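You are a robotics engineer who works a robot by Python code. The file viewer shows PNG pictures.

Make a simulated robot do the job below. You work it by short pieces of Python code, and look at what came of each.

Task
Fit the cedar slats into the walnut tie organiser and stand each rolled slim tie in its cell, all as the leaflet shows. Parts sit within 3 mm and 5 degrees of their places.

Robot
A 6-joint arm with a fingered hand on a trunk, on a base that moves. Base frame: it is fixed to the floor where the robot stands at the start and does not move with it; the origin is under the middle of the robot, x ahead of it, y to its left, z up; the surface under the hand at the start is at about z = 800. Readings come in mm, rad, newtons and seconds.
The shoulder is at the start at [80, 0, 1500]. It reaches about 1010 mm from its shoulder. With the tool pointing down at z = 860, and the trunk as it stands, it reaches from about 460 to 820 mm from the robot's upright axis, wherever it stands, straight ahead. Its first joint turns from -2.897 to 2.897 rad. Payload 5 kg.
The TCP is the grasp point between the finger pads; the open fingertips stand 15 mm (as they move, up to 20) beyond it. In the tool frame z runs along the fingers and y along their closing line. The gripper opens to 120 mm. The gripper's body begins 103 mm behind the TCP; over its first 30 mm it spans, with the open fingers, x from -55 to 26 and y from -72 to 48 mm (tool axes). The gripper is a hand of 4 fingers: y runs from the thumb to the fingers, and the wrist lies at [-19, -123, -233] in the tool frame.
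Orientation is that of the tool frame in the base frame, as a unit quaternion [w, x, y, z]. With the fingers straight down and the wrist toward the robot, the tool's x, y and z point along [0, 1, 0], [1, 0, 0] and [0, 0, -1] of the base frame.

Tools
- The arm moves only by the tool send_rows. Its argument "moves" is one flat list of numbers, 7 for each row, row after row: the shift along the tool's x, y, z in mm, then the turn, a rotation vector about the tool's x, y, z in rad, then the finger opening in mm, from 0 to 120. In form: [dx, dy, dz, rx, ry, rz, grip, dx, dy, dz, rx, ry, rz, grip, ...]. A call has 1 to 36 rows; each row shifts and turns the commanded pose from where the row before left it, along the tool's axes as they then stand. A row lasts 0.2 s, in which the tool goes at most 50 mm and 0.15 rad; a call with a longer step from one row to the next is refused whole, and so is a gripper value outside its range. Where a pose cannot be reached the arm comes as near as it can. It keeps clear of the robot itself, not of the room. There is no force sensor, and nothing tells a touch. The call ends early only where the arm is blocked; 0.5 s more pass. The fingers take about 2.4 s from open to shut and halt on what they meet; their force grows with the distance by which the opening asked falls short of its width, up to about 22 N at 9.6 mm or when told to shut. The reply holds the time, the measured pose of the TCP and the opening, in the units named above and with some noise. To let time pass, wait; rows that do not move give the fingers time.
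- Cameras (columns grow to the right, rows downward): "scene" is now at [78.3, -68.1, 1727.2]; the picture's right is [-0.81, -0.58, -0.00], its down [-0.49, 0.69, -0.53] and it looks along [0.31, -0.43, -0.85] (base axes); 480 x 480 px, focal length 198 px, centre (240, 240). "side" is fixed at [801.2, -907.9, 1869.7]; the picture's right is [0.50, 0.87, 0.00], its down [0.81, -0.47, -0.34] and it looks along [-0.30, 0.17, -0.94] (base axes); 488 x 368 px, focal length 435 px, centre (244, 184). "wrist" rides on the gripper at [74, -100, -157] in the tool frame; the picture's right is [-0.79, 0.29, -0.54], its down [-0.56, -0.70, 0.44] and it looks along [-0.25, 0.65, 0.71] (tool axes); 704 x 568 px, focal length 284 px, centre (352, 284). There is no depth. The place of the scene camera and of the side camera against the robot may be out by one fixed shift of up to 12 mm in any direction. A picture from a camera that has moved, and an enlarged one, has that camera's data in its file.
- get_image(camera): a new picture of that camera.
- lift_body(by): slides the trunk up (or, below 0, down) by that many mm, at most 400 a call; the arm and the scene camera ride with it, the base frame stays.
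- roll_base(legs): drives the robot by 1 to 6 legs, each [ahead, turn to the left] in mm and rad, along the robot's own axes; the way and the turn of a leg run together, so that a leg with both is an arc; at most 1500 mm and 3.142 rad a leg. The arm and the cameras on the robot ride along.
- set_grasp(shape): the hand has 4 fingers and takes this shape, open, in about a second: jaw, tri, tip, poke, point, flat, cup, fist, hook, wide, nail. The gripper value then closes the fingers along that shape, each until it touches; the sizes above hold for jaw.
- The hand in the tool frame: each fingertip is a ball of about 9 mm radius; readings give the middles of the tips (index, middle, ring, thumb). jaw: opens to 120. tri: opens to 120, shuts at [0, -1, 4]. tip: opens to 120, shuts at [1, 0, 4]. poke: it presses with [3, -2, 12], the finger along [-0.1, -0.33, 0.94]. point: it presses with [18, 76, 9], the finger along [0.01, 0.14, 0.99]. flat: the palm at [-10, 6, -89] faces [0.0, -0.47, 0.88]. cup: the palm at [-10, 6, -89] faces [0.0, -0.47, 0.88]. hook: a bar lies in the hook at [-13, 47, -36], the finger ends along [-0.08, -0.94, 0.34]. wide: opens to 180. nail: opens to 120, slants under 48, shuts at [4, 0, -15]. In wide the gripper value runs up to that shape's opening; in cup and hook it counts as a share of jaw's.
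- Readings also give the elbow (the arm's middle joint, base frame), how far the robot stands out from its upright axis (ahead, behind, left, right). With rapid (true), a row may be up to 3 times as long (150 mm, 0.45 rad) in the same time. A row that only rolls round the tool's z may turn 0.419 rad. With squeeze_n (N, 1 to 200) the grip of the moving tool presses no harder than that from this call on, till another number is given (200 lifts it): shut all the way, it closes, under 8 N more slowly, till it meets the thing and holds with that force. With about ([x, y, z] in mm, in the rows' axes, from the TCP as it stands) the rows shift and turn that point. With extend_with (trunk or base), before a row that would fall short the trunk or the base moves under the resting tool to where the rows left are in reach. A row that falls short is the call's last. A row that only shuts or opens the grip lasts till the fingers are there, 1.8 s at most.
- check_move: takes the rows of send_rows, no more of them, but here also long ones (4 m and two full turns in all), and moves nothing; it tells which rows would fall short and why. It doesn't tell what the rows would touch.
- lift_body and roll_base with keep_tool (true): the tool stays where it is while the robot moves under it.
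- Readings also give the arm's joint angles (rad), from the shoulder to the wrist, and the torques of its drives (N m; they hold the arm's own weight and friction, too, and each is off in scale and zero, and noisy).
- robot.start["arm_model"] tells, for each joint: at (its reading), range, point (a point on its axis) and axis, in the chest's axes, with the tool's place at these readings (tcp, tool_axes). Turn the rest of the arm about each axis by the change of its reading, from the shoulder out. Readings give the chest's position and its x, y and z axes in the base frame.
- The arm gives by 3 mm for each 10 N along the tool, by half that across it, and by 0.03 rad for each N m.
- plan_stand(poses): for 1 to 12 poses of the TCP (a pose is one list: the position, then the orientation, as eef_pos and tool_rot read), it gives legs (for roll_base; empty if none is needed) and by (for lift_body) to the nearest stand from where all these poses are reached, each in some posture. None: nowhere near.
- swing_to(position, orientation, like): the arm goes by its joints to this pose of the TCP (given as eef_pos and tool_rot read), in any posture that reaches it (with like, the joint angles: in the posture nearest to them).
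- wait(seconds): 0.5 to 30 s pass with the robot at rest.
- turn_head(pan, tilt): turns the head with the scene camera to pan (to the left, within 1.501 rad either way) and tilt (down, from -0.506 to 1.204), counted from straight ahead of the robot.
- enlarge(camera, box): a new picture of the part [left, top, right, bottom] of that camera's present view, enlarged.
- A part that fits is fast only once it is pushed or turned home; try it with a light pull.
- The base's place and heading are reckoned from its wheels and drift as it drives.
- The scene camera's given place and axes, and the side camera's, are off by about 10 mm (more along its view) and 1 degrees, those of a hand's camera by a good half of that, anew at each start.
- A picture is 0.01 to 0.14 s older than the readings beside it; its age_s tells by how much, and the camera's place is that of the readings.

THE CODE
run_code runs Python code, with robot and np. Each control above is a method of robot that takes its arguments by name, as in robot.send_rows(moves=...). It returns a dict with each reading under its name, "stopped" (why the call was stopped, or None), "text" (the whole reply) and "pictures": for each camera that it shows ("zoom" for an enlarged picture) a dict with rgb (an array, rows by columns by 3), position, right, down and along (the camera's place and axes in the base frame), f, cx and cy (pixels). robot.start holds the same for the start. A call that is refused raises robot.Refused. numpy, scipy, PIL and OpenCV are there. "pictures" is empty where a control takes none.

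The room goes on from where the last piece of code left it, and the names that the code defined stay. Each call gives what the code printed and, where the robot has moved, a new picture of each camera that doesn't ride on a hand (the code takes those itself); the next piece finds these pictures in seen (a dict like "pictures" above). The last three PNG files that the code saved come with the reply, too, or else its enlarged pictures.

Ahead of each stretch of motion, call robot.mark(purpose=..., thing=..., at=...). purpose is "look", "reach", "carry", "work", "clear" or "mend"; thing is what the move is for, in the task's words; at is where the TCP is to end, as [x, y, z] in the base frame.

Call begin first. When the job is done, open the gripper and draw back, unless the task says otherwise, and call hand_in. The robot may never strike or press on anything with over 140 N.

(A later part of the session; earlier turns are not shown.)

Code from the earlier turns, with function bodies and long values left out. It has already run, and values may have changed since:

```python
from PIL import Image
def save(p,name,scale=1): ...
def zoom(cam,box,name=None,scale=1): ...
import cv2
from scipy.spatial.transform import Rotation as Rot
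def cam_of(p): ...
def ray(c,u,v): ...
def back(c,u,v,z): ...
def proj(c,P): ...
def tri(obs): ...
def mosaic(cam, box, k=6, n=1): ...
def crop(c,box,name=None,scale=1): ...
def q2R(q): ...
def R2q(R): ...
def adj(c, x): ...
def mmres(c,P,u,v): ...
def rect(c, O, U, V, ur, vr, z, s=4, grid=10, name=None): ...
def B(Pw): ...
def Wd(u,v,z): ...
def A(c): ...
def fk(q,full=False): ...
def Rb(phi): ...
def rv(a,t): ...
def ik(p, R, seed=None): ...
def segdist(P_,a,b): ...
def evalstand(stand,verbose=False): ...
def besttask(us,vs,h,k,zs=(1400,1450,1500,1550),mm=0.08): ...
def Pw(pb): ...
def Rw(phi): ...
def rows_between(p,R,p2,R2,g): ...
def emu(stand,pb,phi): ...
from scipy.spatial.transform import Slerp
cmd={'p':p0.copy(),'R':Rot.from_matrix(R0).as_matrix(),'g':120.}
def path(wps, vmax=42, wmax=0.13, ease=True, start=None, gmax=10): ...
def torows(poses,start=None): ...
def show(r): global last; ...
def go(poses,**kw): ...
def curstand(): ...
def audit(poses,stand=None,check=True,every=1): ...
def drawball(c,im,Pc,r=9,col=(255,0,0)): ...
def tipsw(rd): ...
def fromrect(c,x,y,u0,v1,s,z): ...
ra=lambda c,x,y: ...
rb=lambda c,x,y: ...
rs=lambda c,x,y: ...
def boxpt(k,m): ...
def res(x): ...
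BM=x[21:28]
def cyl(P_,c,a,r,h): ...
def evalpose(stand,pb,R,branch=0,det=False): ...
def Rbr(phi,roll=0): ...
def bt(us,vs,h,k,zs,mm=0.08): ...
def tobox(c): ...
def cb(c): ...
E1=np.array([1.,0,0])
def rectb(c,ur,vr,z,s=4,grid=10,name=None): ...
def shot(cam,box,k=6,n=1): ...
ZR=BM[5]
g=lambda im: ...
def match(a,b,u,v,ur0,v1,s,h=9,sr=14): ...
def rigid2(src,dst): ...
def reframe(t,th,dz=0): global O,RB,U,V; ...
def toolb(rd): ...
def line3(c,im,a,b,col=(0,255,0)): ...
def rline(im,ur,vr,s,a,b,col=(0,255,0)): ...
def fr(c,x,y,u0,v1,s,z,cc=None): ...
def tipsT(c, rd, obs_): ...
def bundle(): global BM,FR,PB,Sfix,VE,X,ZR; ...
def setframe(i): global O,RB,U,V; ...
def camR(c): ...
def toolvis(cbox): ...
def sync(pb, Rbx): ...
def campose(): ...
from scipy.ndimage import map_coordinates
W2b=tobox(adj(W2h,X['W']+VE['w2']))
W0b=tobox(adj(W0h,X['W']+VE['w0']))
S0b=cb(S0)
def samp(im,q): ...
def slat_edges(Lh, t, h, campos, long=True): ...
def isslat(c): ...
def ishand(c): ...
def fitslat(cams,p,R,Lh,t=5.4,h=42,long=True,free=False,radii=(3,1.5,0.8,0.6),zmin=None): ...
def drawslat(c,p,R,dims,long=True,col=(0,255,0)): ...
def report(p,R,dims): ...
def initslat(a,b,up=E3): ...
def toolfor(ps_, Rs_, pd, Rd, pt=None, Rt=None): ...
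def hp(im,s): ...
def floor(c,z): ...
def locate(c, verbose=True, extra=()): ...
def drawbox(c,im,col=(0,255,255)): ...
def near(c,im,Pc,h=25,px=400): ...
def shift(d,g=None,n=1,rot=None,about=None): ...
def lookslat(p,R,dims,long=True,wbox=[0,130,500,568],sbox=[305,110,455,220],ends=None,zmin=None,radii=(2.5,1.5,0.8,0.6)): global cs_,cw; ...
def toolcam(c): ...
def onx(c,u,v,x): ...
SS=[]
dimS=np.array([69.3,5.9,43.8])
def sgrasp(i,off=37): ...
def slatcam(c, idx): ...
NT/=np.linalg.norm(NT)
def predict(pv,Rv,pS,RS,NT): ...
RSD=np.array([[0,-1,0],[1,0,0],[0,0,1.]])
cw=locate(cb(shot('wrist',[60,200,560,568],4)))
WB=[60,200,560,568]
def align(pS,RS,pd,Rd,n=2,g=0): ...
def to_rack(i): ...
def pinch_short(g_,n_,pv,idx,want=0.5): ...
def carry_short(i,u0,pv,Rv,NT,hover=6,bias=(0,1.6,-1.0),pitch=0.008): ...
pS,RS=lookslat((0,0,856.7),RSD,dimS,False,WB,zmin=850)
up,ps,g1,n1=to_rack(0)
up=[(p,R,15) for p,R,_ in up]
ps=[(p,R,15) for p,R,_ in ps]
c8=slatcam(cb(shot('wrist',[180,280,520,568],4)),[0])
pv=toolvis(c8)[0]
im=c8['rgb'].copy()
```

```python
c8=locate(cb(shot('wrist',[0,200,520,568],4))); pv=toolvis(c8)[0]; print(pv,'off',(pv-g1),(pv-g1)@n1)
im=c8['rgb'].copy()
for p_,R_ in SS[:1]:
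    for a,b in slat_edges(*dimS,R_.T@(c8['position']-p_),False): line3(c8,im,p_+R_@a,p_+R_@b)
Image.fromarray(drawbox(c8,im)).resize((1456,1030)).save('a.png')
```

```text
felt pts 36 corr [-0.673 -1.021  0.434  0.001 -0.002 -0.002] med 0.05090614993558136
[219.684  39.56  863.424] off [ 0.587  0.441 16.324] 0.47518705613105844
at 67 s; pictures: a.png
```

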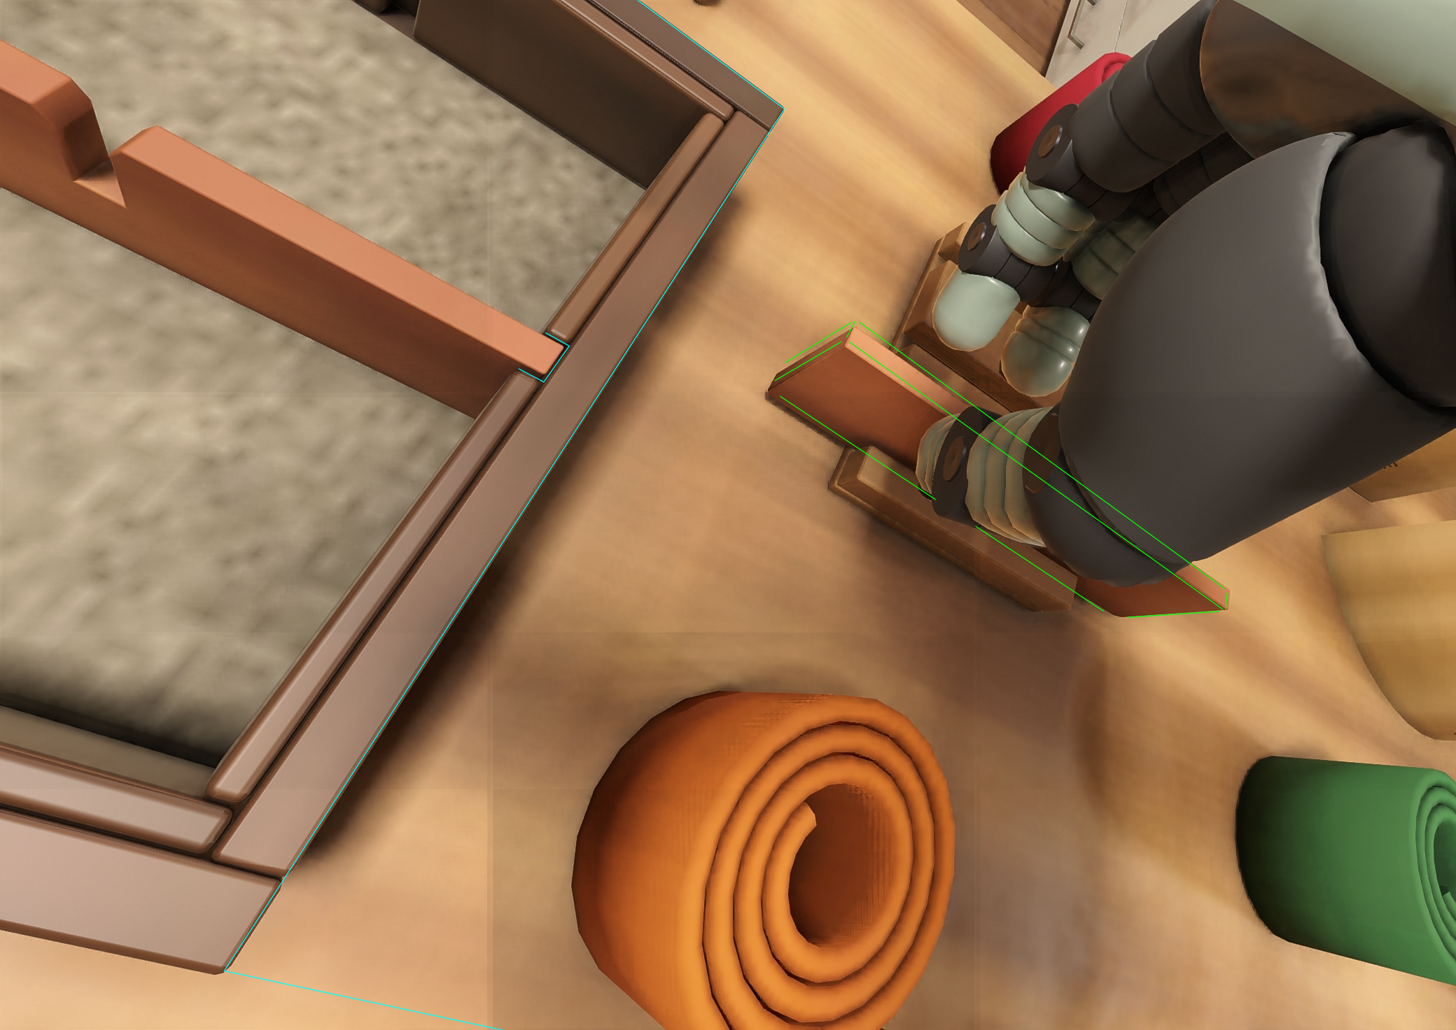

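```python
s8=cb(shot('side',[230,140,350,240]))
p_,R_,d_=fitslat([c8,s8],SS[0][0]+[0.3,-0.6,0],SS[0][1],*dimS,long=False,radii=(1.8,1,0.6),zmin=825); report(p_,R_,d_)
im=drawslat(c8,p_,R_,d_,False); Image.fromarray(im[400:950,1000:1850]).save('b.png')
SS[0]=(p_,R_); g1,ph1,n1=sgrasp(0); print(g1,ph1,(pv-g1)@n1)
if np.linalg.norm(p_-[256.03,36.94,850.5])<3:
    d=g1-0.2*n1-pv; rot=(0,0,np.radians(ph1)-np.arctan2(toolvis(c8)[1][1,1],toolvis(c8)[1][0,1])); print(d,rot)
    r=go(shift(d*[0.8,0.8,0.4],rot=rot)+shift(d*[1,1,0.78],rot=rot)+shift(d,rot=rot))
    c8=locate(cb(shot('wrist',[0,200,520,568],4))); pv,Rv=toolvis(c8); print(pv,'off',(pv-g1),(pv-g1)@n1)
    if abs((pv-g1)@n1)<2.2: r=go(shift((0,0,0),g=0),squeeze_n=15)
    save(shot('wrist',[180,280,520,568],3),'a.png')
```

```text
n [92, 80] med res 0.05817980557814782 dims [69.3  5.9 43.8]
top mid [256.61  36.35 850.67] axis [ 0.999 -0.043  0.004] up [-0.004 -0.005  1.   ]
 end -1 top [187.38  39.33 850.39] bottom [187.56  39.56 806.59]
 end 1 top [325.85  33.37 850.94] bottom [326.03  33.6  807.14]
[219.648  37.945 847.1  ] 87.53445397953405 1.615401380283604
[ -0.045  -1.815 -16.324] (0, 0, np.float64(0.01346448104092901))
t 67.7 stopped None box [217.8  37.1 845.4] err(box) [-1.32 -0.46 -1.38] rot err [-0.005 -0.003 -0.003] w 17.0 
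 q [-0.503, 0.087, 0.0, 1.545, -0.105, -0.99, -0.003] chest [66.1, -183.8, 1500.8] 
 tips [[11.0, 17.4, 4.1], [-11.1, 17.1, 3.8], [-32.9, -8.3, -65.7], [0.2, -17.6, 3.4]]
felt pts 28 corr [-0.714  0.015  0.746  0.    -0.001 -0.005] med 0.06255119895485238
[218.311  37.44  846.996] off [-1.336 -0.505 -0.104] -0.5616987930113225
t 69.2 stopped None box [217.6  37.2 845.6] err(box) [-1.46 -0.44 -1.18] rot err [-0.005 -0.003 -0.003] w 3.5 
 q [-0.503, 0.087, 0.0, 1.545, -0.105, -0.99, -0.003] chest [66.1, -183.7, 1500.8] 
 tips [[10.7, 9.4, 3.8], [-11.2, 10.1, 4.7], [-32.9, -7.7, -71.5], [0.6, -11.0, 2.8]]
at 69 s; pictures: scene, side, b.png, a.png
```

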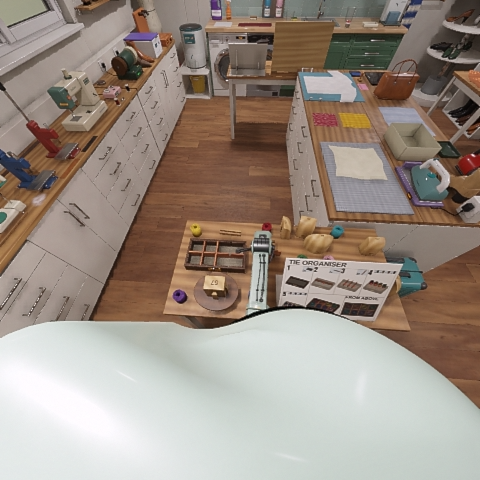

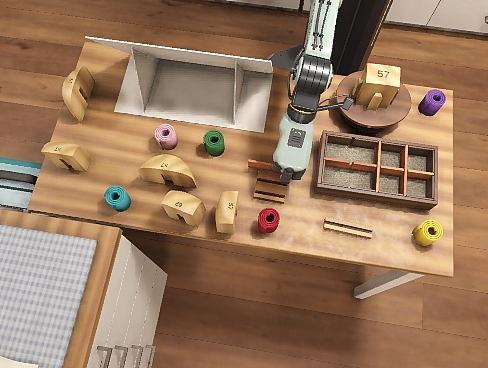

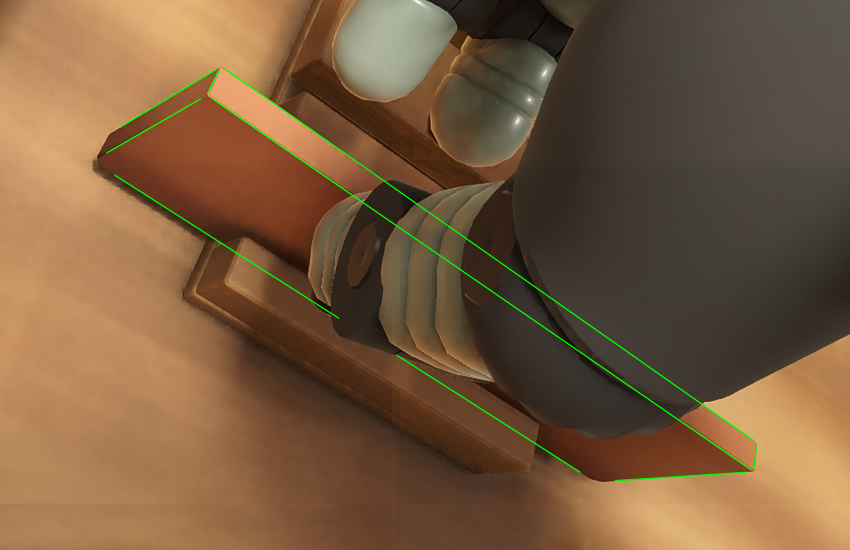

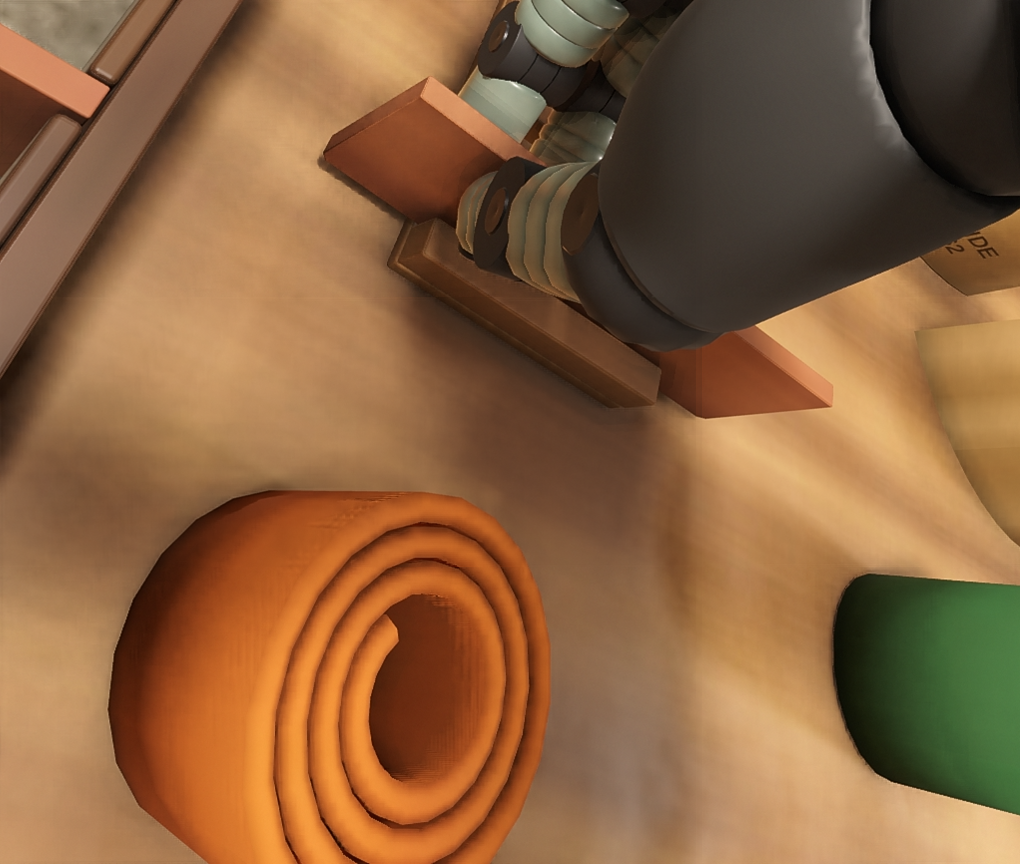

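```python
ps=carry_short(0,BM[4],pv,Rv,NT,hover=7,bias=(0,1.2,-0.3)); audit(ps,every=2)
robot.mark(purpose='carry',thing='short cedar slat',at=[float(x) for x in ps[-1][0]-[0,0,50]])
r=go(ps[:3])
save(shot('wrist',[180,280,520,568],3),'a.png')
```

```text
(array([218.,  37., 851.]), (array([-0.5 ,  0.09,  0.  ,  1.56, -0.11, -1.  , -0.01]), 43))
(array([218.,  37., 871.]), (array([-0.5 ,  0.09,  0.  ,  1.61, -0.1 , -1.06, -0.02]), 45))
(array([208.,  32., 913.]), (array([-0.51,  0.08,  0.  ,  1.74, -0.08, -1.18, -0.06]), 69))
(array([172.,  14., 921.]), (array([-0.53,  0.04,  0.  ,  1.82,  0.05, -1.21, -0.26]), 78))
(array([149.,   3., 923.]), (array([-0.51,  0.04,  0.  ,  1.83,  0.24, -1.24, -0.55]), 71))
(array([129.,  -7., 923.]), (array([-0.49,  0.05,  0.  ,  1.8 ,  0.41, -1.32, -0.83]), 67))
(array([109., -17., 923.]), (array([-0.48,  0.08,  0.  ,  1.76,  0.54, -1.42, -1.07]), 66))
(array([ 89., -27., 921.]), (array([-0.49,  0.13,  0.  ,  1.7 ,  0.63, -1.53, -1.28]), 69))
(array([ 71., -36., 912.]), (array([-0.51,  0.18,  0.  ,  1.61,  0.69, -1.63, -1.49]), 72))
every row is in reach
fingertips at the last pose, as now bent (base frame): [[525.0, -443.0, 898.0], [541.0, -457.0, 901.0], [537.0, -482.0, 977.0], [520.0, -465.0, 900.0]]
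t 70.3 stopped None box [218.8  36.7 872.1] err(box) [ 0.53 -0.7   1.1 ] rot err [ 0.004  0.003 -0.002] w 3.7 
 q [-0.499, 0.084, 0.0, 1.62, -0.099, -1.059, -0.014] chest [66.2, -183.7, 1500.8] 
 tips [[10.7, 9.4, 3.8], [-11.2, 10.1, 4.7], [-33.4, -4.1, -78.4], [0.6, -11.0, 2.8]]
at 70 s; pictures: scene, side, a.png
```

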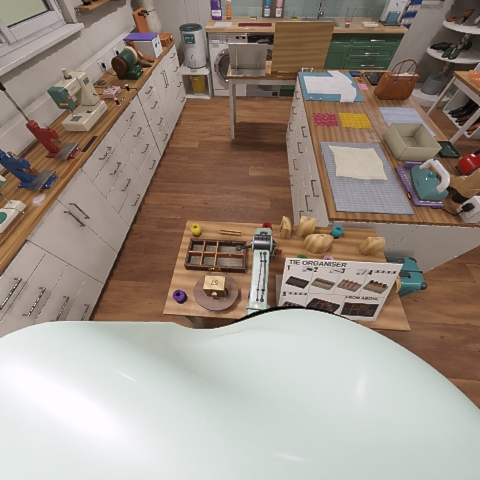

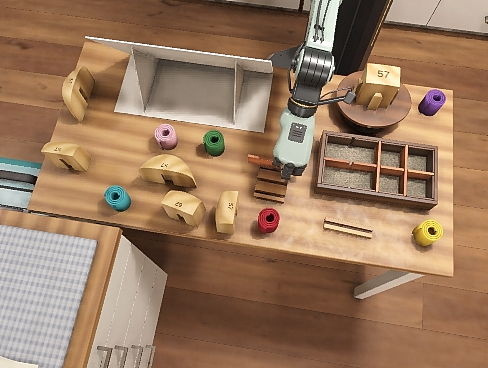

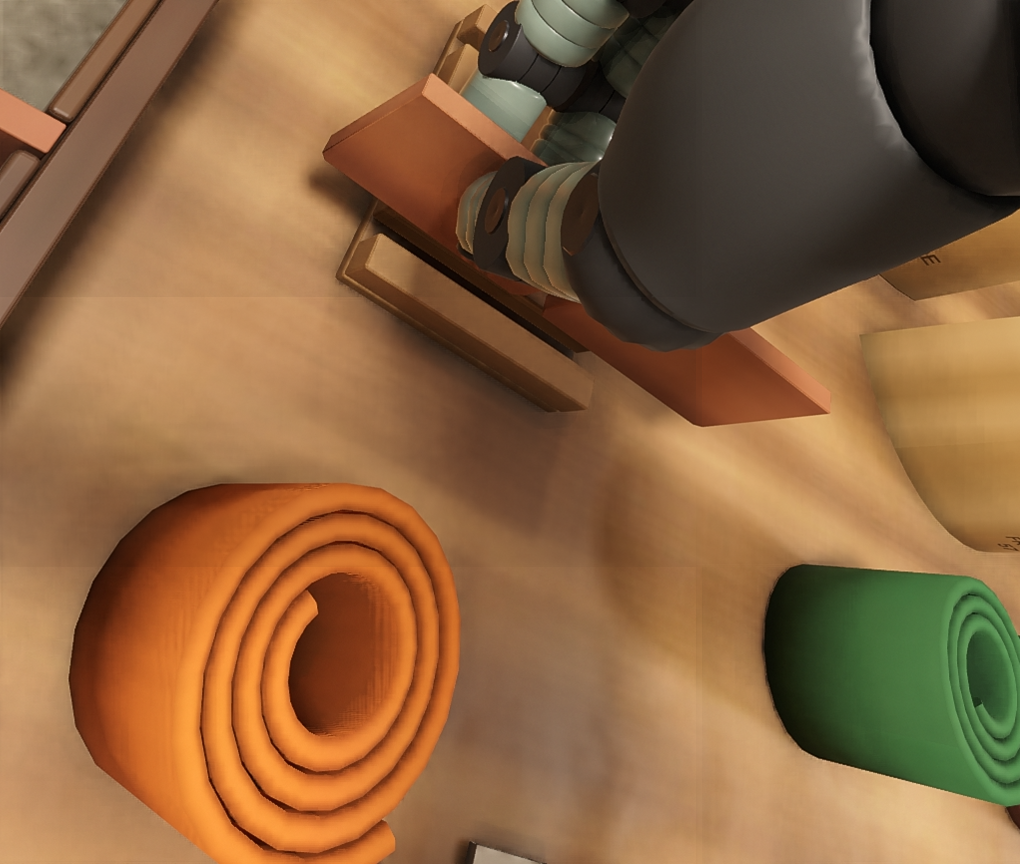

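```python
cw=locate(cb(shot('wrist',[0,200,520,568],4))); cs_=cb(shot('side',[230,140,350,240]))
pS,RS,d_=fitslat([cw,cs_],SS[0][0]+[0,0,24.5],SS[0][1],*dimS,long=False,radii=(3,2,1,0.6)); report(pS,RS,d_)
pv,Rv=toolvis(cw); print(pv,'normal in tool',Rv.T@RS[:,1])
Image.fromarray(drawslat(cw,pS,RS,d_,False)[400:950,1000:1850]).save('b.png'); Image.fromarray(drawslat(cs_,pS,RS,d_,False)).save('a.png')
```

```text
felt pts 38 corr [-0.884 -0.442  1.001  0.001 -0.001 -0.001] med 0.04315310157155546
n [173, 110] med res 0.05371082672323882 dims [69.3    5.899 43.8  ]
top mid [257.72  35.19 875.22] axis [ 0.998 -0.065 -0.012] up [0.014 0.032 0.999]
 end -1 top [188.57  39.71 876.07] bottom [187.94  38.29 832.29]
 end 1 top [326.86  30.68 874.37] bottom [326.24  29.26 830.6 ]
[219.42   36.464 870.978] normal in tool [-0.015  0.999  0.031]
at 70 s; pictures: b.png, a.png
```

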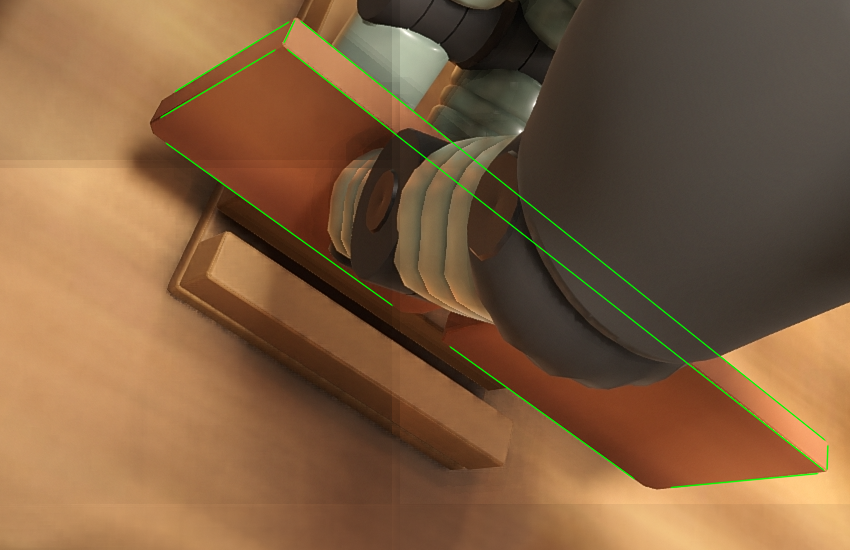

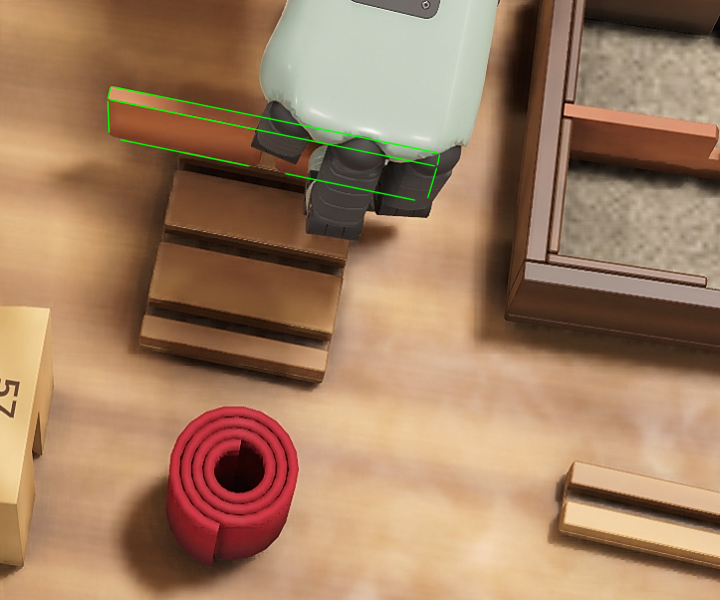

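```python
sync(pv,Rv); u0=BM[4]
pT,RT=toolfor(pS,RS,np.array((u0-0.3,1.0,ZR+43.8+7)),rv(E1,0.003)@RSD)
Rm=Slerp([0,1],Rot.from_matrix([cmd['R'],RT])); t=B(pT); mix=lambda f,z: Pw(np.r_[pv[:2]+(t[:2]-pv[:2])*f,z])
ps=path([(mix(0.0,900),cmd['R'],0),(mix(0.18,920),Rm(0.05).as_matrix(),0),(mix(0.65,923),Rm(0.5).as_matrix(),0),(mix(0.97,918),Rm(0.97).as_matrix(),0),(pT,RT,0)],vmax=32,wmax=0.135); audit(ps,every=3)
r=go(ps)
pS,RS=lookslat((u0,0,ZR+43.8+7),RSD,dimS,False,WB,radii=(3,2,1,0.6))
```

```text
(array([219.,  36., 887.]), (array([-0.5 ,  0.09,  0.  ,  1.66, -0.09, -1.11, -0.03]), 49))
(array([169.,  12., 922.]), (array([-0.54,  0.04,  0.  ,  1.82,  0.06, -1.21, -0.28]), 78))
(array([132.,  -6., 923.]), (array([-0.51,  0.03,  0.  ,  1.83,  0.33, -1.28, -0.7 ]), 73))
(array([103., -20., 923.]), (array([-0.49,  0.08,  0.  ,  1.77,  0.54, -1.43, -1.09]), 70))
(array([ 79., -32., 920.]), (array([-0.5 ,  0.16,  0.  ,  1.65,  0.66, -1.61, -1.42]), 74))
every row is in reach
fingertips at the last pose, as now bent (base frame): [[525.0, -443.0, 897.0], [543.0, -456.0, 900.0], [541.0, -477.0, 983.0], [522.0, -465.0, 899.0]]
t 73.8 stopped None box [ 69.2 -39.3 902.5] err(box) [ 0.57 -2.05  0.38] rot err [0.001 0.003 0.001] w 2.7 
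 q [-0.524, 0.185, 0.0, 1.569, 0.684, -1.642, -1.564] chest [65.9, -183.7, 1500.8] 
 tips [[12.0, 9.1, 3.5], [-11.2, 10.1, 4.7], [-33.4, -4.1, -78.4], [0.6, -11.0, 2.8]]
felt pts 22 corr [-0.219  1.471  0.345  0.    -0.003  0.001] med 0.07687292414818139
n [169, 183] med res 0.08415806054310215 dims [69.299  5.899 43.8  ]
top mid [ 68.51  -0.88 906.58] axis [-0.021  1.     0.005] up [-0.008 -0.005  1.   ]
 end -1 top [ 69.93 -70.16 906.21] bottom [ 70.27 -69.92 862.41]
 end 1 top [ 67.08  68.4  906.95] bottom [ 67.42  68.65 863.15]
tool by vision [ 70.19 -38.95 901.82] cmd [ 68.65 -37.23 902.12]
at 74 s; pictures: scene, side, a.png
```

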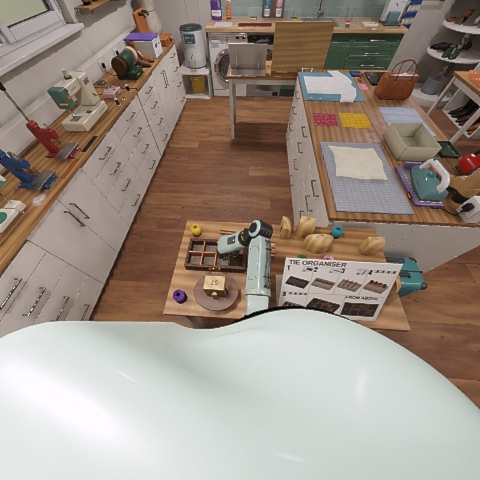

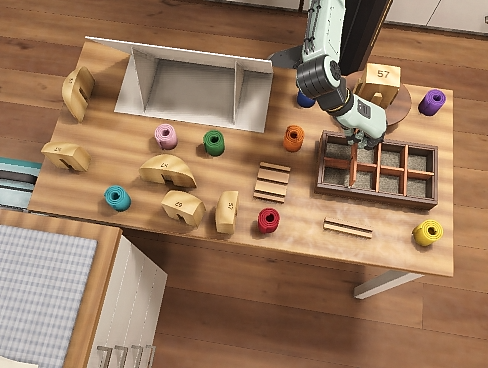

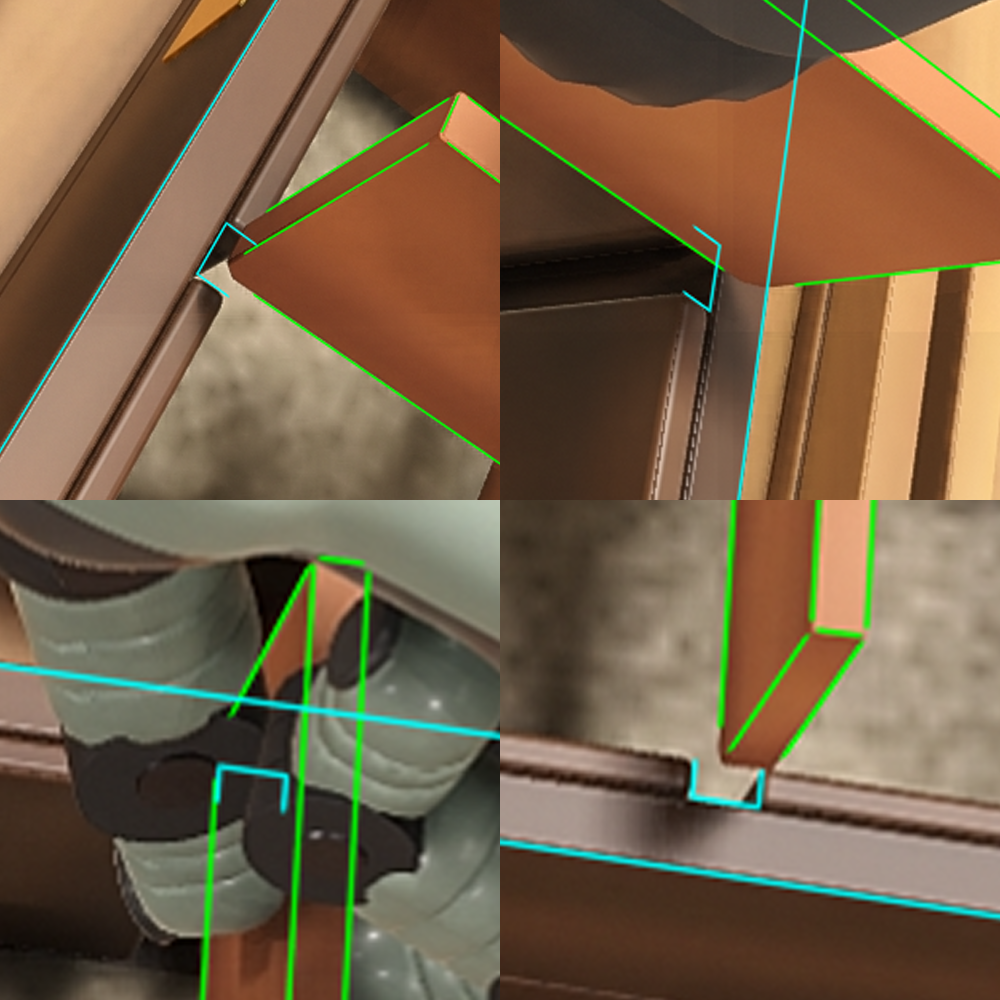

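```python
r=go(align(pS,RS,(u0-0.05,0.1,ZR+43.8+2.3),RSD))
pS,RS=lookslat((u0,0,ZR+43.8+2),RSD,dimS,False,WB)
```

```text
t 74.5 stopped None box [ 67.3 -38.1 897.7] err(box) [ 0.08 -1.87 -0.33] rot err [0.004 0.003 0.   ] w 2.7 
 q [-0.522, 0.182, 0.0, 1.557, 0.689, -1.62, -1.557] chest [66.1, -183.6, 1500.8] 
 tips [[12.0, 9.1, 3.5], [-11.2, 10.1, 4.7], [-33.4, -4.1, -78.4], [0.6, -11.0, 2.8]]
felt pts 18 corr [ 0.135  2.222  1.672  0.002 -0.001 -0.   ] med 0.08526430593559087
n [169, 183] med res 0.06454514384312704 dims [69.299  5.899 43.799]
top mid [ 68.01   0.27 902.14] axis [-0.001  1.     0.004] up [ 0.001 -0.004  1.   ]
 end -1 top [ 68.08 -69.02 901.9 ] bottom [ 68.02 -68.87 858.1 ]
 end 1 top [ 67.94  69.57 902.39] bottom [ 67.89  69.73 858.59]
tool by vision [ 68.87 -37.83 897.37] cmd [ 67.2  -36.27 898.03]
at 75 s; pictures: scene, side, a.png
```

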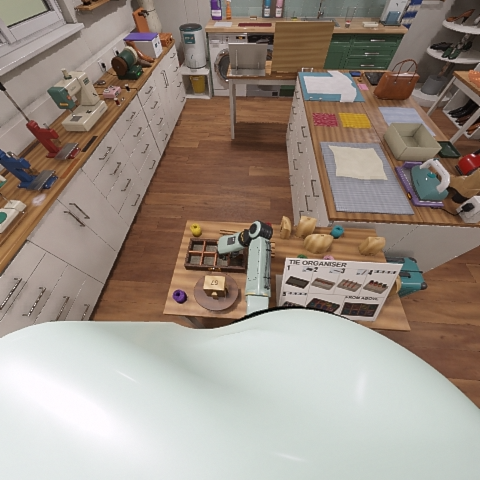

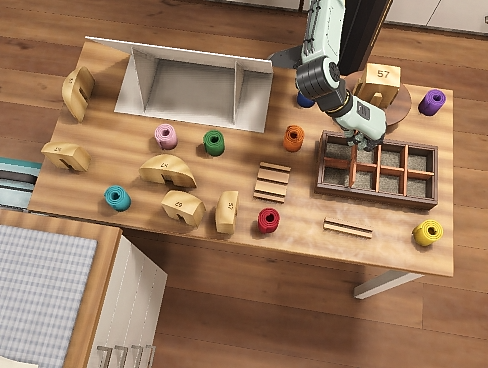

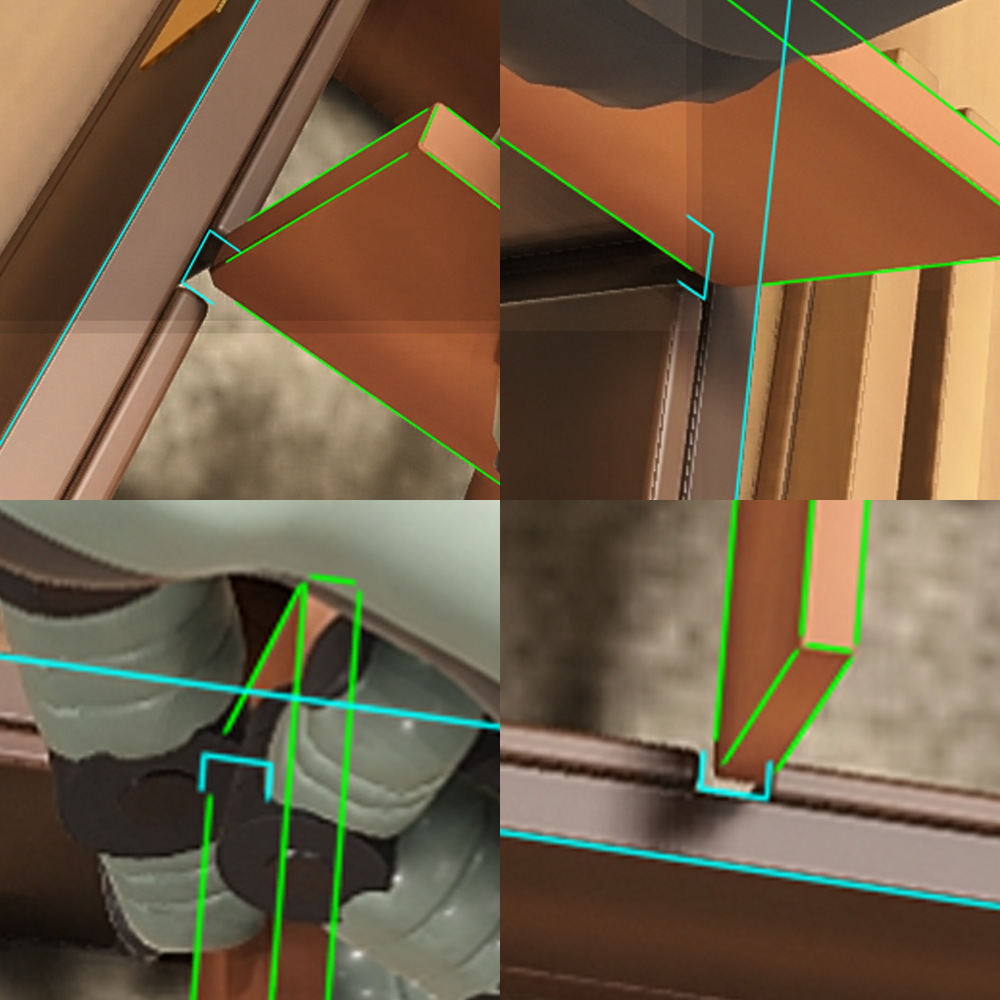

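```python
r=go(shift((-0.05,-0.1,-2.5))+shift((-0.05,-0.1,-6.5)))
z0=pS[2]
pS,RS=lookslat(pS+[0,0,-6.3],RS,dimS,False,WB,zmin=857,radii=(3,2,1,0.6))
if abs(RS[2,0])<0.015 and z0-pS[2]>5.3:
    ps=[shift(((u0-pS[0])*min(1,z/10),-pS[1]*0.7*min(1,z/10),-z))[0] for z in(4,10,16,22,28,34,37.5,pS[2]-856.5+0.8)]
    r=go(ps)
    pS,RS=lookslat((u0,0,856.7),RSD,dimS,False,WB,zmin=850); save(cw,'b.png',0.6)
```

```text
t 75.2 stopped None box [ 66.7 -38.6 891.2] err(box) [-0.49 -2.28 -0.33] rot err [0.002 0.002 0.001] w 2.7 
 q [-0.522, 0.183, 0.0, 1.539, 0.689, -1.607, -1.567] chest [66.0, -183.5, 1500.8] 
 tips [[12.0, 9.1, 3.5], [-11.2, 10.1, 4.7], [-33.4, -4.1, -78.4], [0.6, -11.0, 2.8]]
felt pts 19 corr [ 0.76   1.378  0.865  0.001 -0.    -0.   ] med 0.10366420886133731
n [115, 136] med res 0.06139071203716535 dims [69.3    5.899 43.8  ]
top mid [ 67.73   0.33 896.28] axis [0.    1.    0.004] up [ 0.002 -0.004  1.   ]
 end -1 top [ 67.72 -68.97 895.98] bottom [ 67.64 -68.78 852.18]
 end 1 top [ 67.74  69.63 896.59] bottom [ 67.66  69.82 852.79]
tool by vision [ 68.62 -37.53 891.71] cmd [ 67.15 -36.37 891.53]
t 77.1 stopped None box [ 66.7 -37.4 852.2] err(box) [-0.64 -0.77  1.26] rot err [0.003 0.006 0.005] w 2.6 
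 q [-0.522, 0.188, 0.0, 1.415, 0.691, -1.517, -1.644] chest [66.0, -183.7, 1500.9] 
 tips [[11.7, 9.6, 5.5], [-11.2, 10.1, 4.7], [-33.4, -4.1, -78.4], [0.6, -11.0, 2.8]]
felt pts 10 corr [ 0.122  0.906 -0.169 -0.    -0.     0.001] med 0.05052315198218163
n [69, 95] med res 0.056732966660356654 dims [69.3    5.899 43.8  ]
top mid [ 68.32   0.49 857.13] axis [-0.001  1.    -0.006] up [0.005 0.006 1.   ]
 end -1 top [ 68.42 -68.81 857.53] bottom [ 68.21 -69.06 813.73]
 end 1 top [ 68.22  69.79 856.73] bottom [ 68.02  69.54 812.93]
tool by vision [ 68.67 -37.59 851.78] cmd [ 67.3  -36.6  850.94]
at 77 s; pictures: scene, side, a.png, b.png
```

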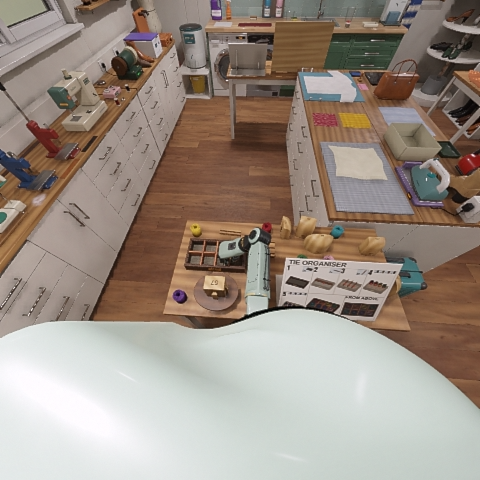

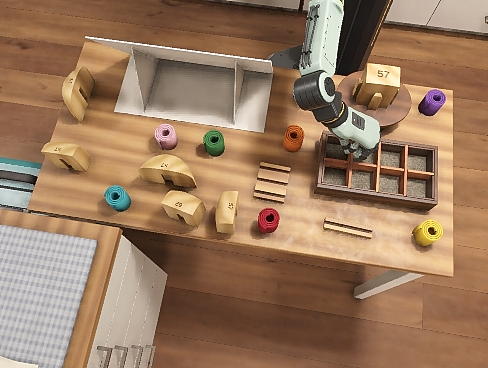

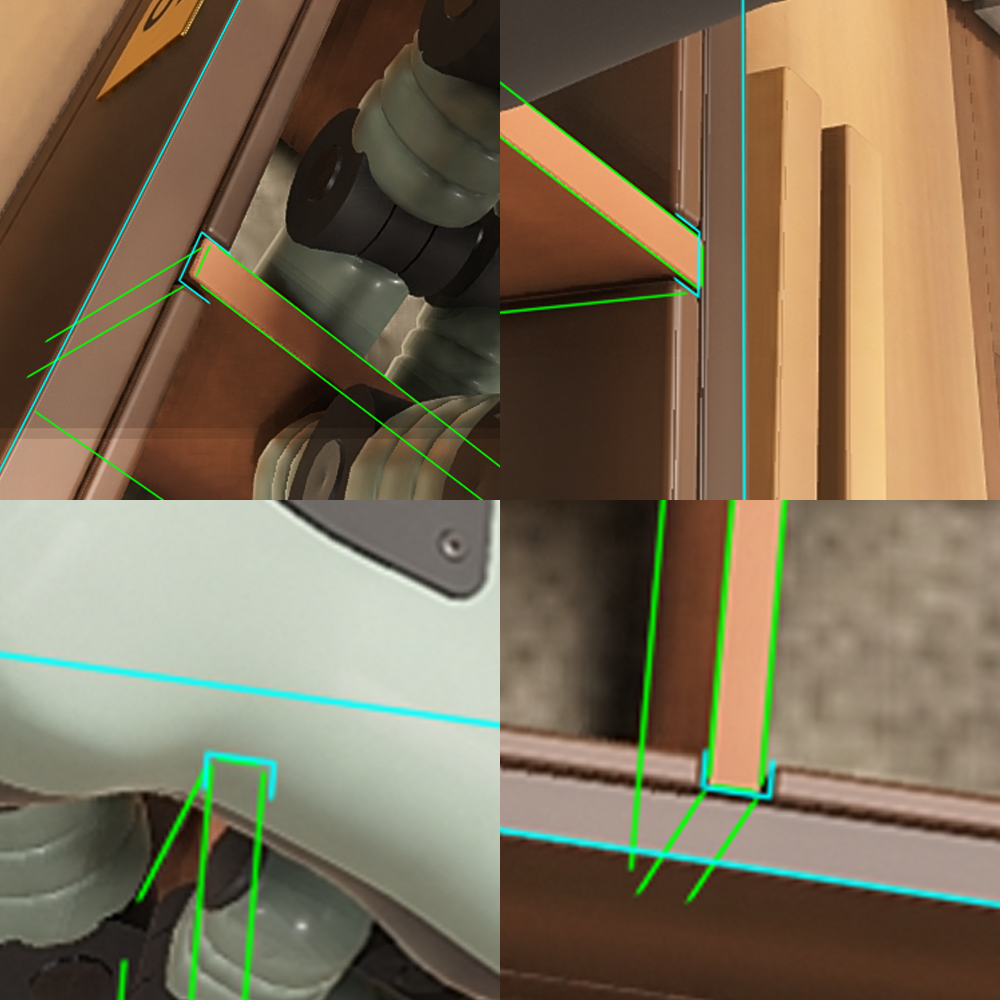

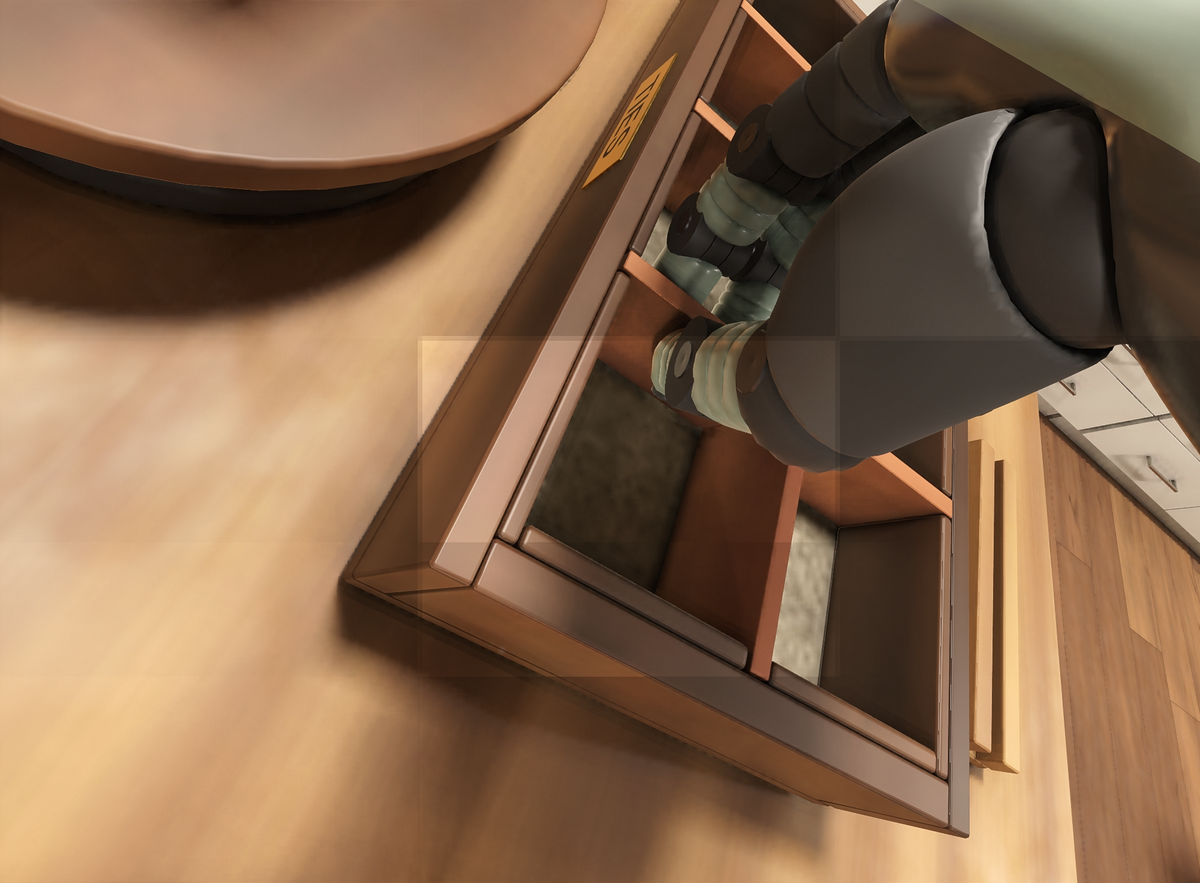

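```python
TIE={'red':(251.5,175.1),'orange':(219.1,-53.3),'yellow':(-133.8,146.1),'green':(423.4,-8.9),'teal':(634,177.2),'blue':(197.7,-194.6),'purple':(-140.6,-220.2),'pink':(550.3,-7)}
tiles=[]
for k,(u,v) in TIE.items():
    im=rectb(S0b,(u-36,u+36),(v-36,v+36),860.2,5.5,0); c_=im.shape[0]//2
    cv2.drawMarker(im,(c_,c_),(255,255,255),cv2.MARKER_CROSS,12,1); cv2.circle(im,(c_,c_),int(25*5.5),(255,255,255),1,cv2.LINE_AA); tiles.append(im)
Image.fromarray(np.vstack([np.hstack(tiles[:4]),np.hstack(tiles[4:])])).save('a.png')
tiles=[]
for c,k in((W2b,'yellow'),(W2b,'orange'),(c8,'orange'),(W0b,'blue')):
    u,v=TIE[k]; im=rectb(c,(u-36,u+36),(v-36,v+36),860.2,5.5,0); c_=im.shape[0]//2
    cv2.drawMarker(im,(c_,c_),(255,255,255),cv2.MARKER_CROSS,12,1); cv2.circle(im,(c_,c_),int(25*5.5),(255,255,255),1,cv2.LINE_AA); tiles.append(im)
Image.fromarray(np.hstack(tiles)).save('b.png')
```

```text
at 77 s; pictures: a.png, b.png
```

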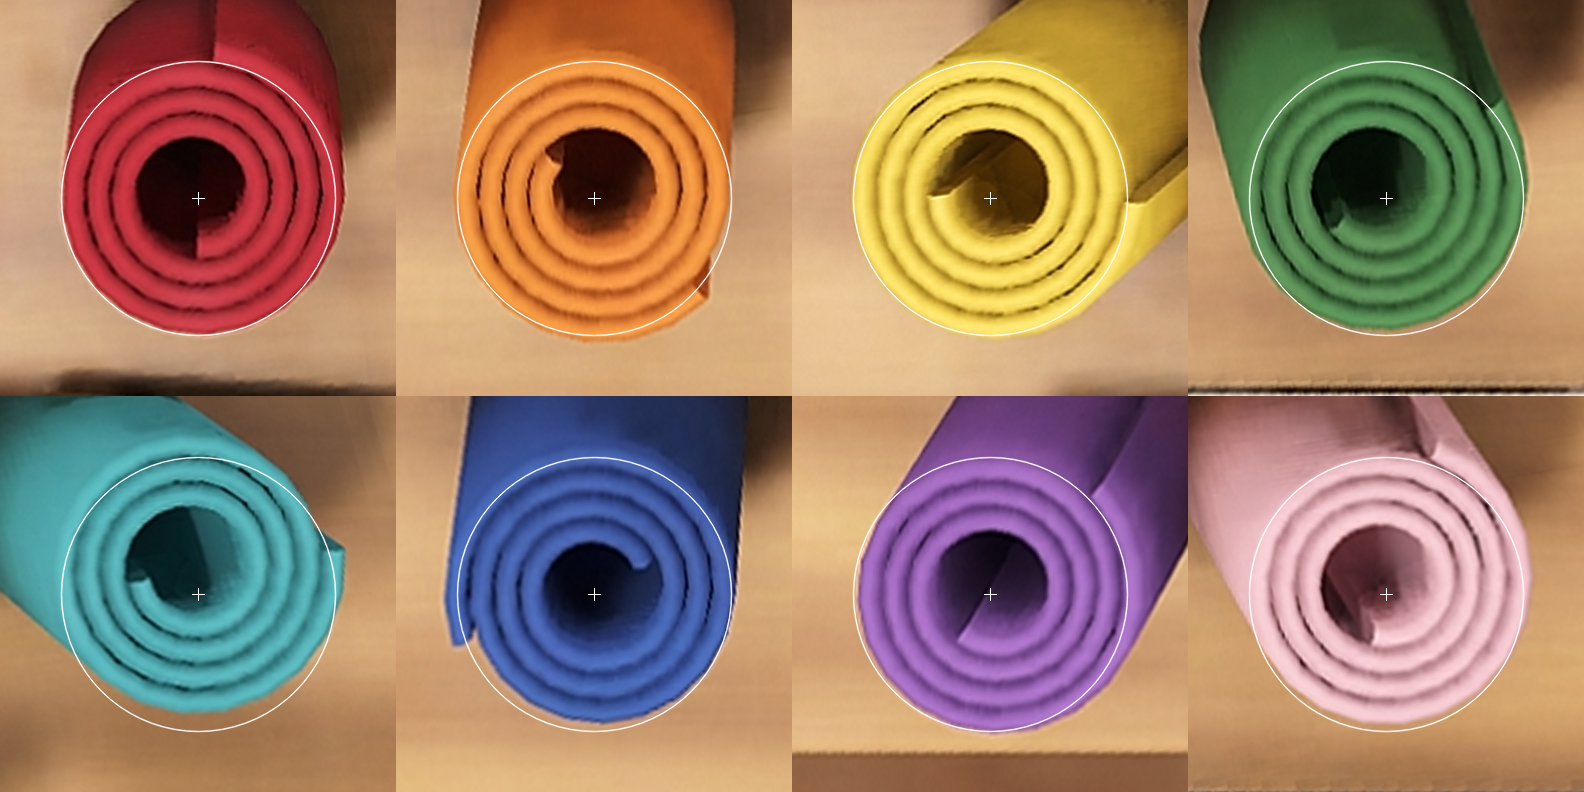

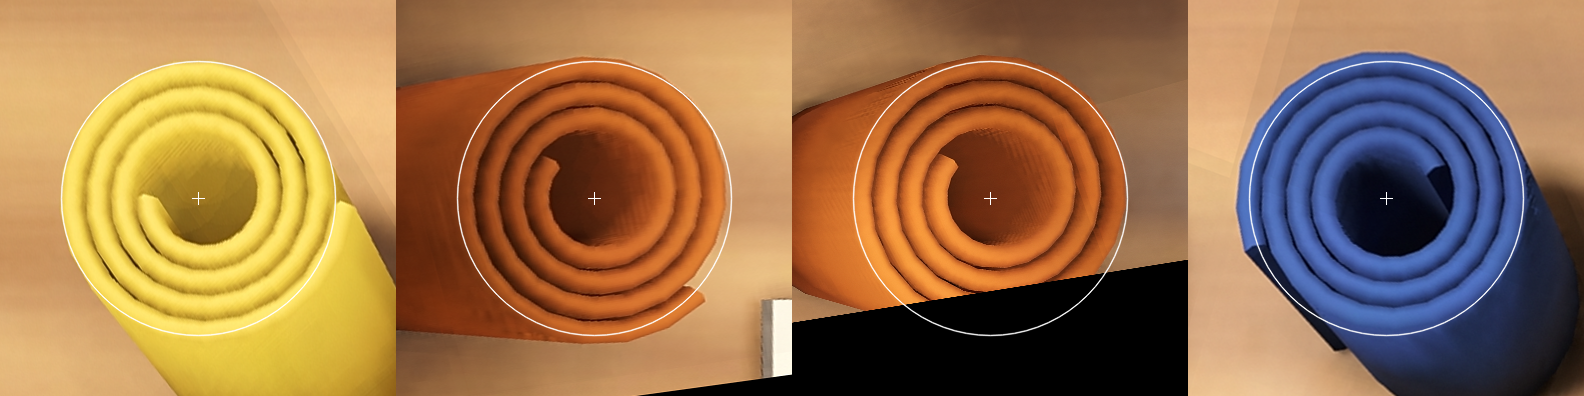

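```python
from scipy.optimize import minimize
def prep(c,Pc):
    sc=c['f']/((np.array(Pc)-c['position'])@c['along']); q=proj(c,np.array(Pc,float)); h=int(75*sc)
    x0,y0=max(int(q[0])-h,0),max(int(q[1])-h,0); sub=c['rgb'][y0:int(q[1])+h,x0:int(q[0])+h].astype(np.float32)
    g_=np.log(sub.max(2)+8); return c,cv2.GaussianBlur(g_,(0,0),max(0.6,0.45*sc)),np.array([x0,y0])
SP=[9.0,26.0]
TT=np.linspace(0.02,0.98,420)
def spiral(x,ra,rb,off=0,t=TT):
    th=x[3]+7*np.pi*t; r=ra+(rb-ra)*t+off
    p=np.stack([r*np.cos(th),r*np.sin(th),np.zeros_like(t)],1)
    if len(x)>4: p=p@Rot.from_rotvec([x[4],x[5],0]).as_matrix().T
    return p+x[:3]
def spscore(x,pre,ra,rb):
    pit=(rb-ra)/3.5; t=TT[TT<0.70]; s=0
    for c,g_,o in pre:
        f=lambda off: map_coordinates(g_,(proj(c,spiral(x,ra,rb,off,t))-o-0.5)[:,::-1].T,order=1,mode='nearest')
        gap,a,b=f(pit/2),f(pit/2-1.5),f(pit/2+1.5)
        s+=np.tanh(np.clip(np.minimum(a,b)-gap,-0.02,None)/0.12+ (a+b-2*gap).clip(-0.1,0.2)/0.6).mean()
    return s/len(pre)
def fittie(cams,p0,th0=None,freez=True,sr=4,tilt=False,verbose=True):
    p0=np.array(p0,float); pre=[prep(c,p0) for c in cams]
    # each view alone on the plane, then together
    sols=[]
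    for pr in pre:
        best=[]
        for th in (np.arange(0,2*np.pi,np.pi/4) if th0 is None else [th0]):
            for du in np.arange(-sr,sr+.1,1):
                for dv in np.arange(-sr,sr+.1,1):
                    x=np.r_[p0+[du,dv,0],th]; best.append((spscore(x,[pr],*SP),x))
        best.sort(key=lambda b:-b[0]); x=best[0][1]
        o=minimize(lambda y:-spscore(np.r_[y[:2],x[2],y[2]],[pr],*SP),np.r_[x[:2],x[3]],method='Nelder-Mead',options=dict(xatol=.02,fatol=1e-4,initial_simplex=np.r_[x[:2],x[3]]+np.vstack([np.zeros(3),np.diag([.5,.5,.3])])))
        sols.append((np.r_[o.x[:2],x[2],o.x[2]],-o.fun))
    x=sols[0][0].copy(); e=0
    if len(cams)>1 and freez:
        Pm,e=tri([(c,*proj(c,s[0][:3])) for c,s in zip(cams,sols)]); x[:3]=Pm
    if verbose: print('  views',[(s[0].round(2).tolist(),round(s[1],2)) for s in sols],'->',x.round(2),np.round(e,2))
    return x
def drawtie(c,x,px=450,h=40):
    im=c['rgb'].copy(); q=proj(c,spiral(x,*SP,off=(SP[1]-SP[0])/7,t=np.linspace(0,1,400)))-0.5
    cv2.polylines(im,[np.round(q*16).astype(np.int32)],False,(255,255,255),1,cv2.LINE_AA,4); return near(c,im,x[:3],h,px)
# sizes of the spiral from the sharpest views
for c,k,th in((W2b,'yellow',np.pi),(W2b,'orange',2.4),(c8,'orange',2.4),(W0b,'blue',0.4),(S0b,'red',-1.6)):
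    pr=[prep(c,(*TIE[k],859))]; best=None
    for ra in(8,9,10):
        x0=np.r_[TIE[k],ra,ra+17]
        o=minimize(lambda y:-spscore(np.r_[y[:2],859,th],pr,y[2],y[3]),x0,method='Nelder-Mead',options=dict(initial_simplex=x0+np.vstack([np.zeros(4),np.eye(4)*0.7])))
        if best is None or o.fun<best.fun: best=o
    print(k,best.x.round(2),round(best.fun,2))
```

```text
yellow [-133.83  147.75    9.87   25.93] -0.93
orange [220.69 -52.4    9.87  25.77] -0.99
orange [220.9  -52.4    9.85  26.57] -0.87
blue [ 197.49 -193.55    9.79   25.86] -1.0
red [251.17 175.46   9.85  25.91] -0.99
at 77 s; pictures: none, as the robot has not moved
```

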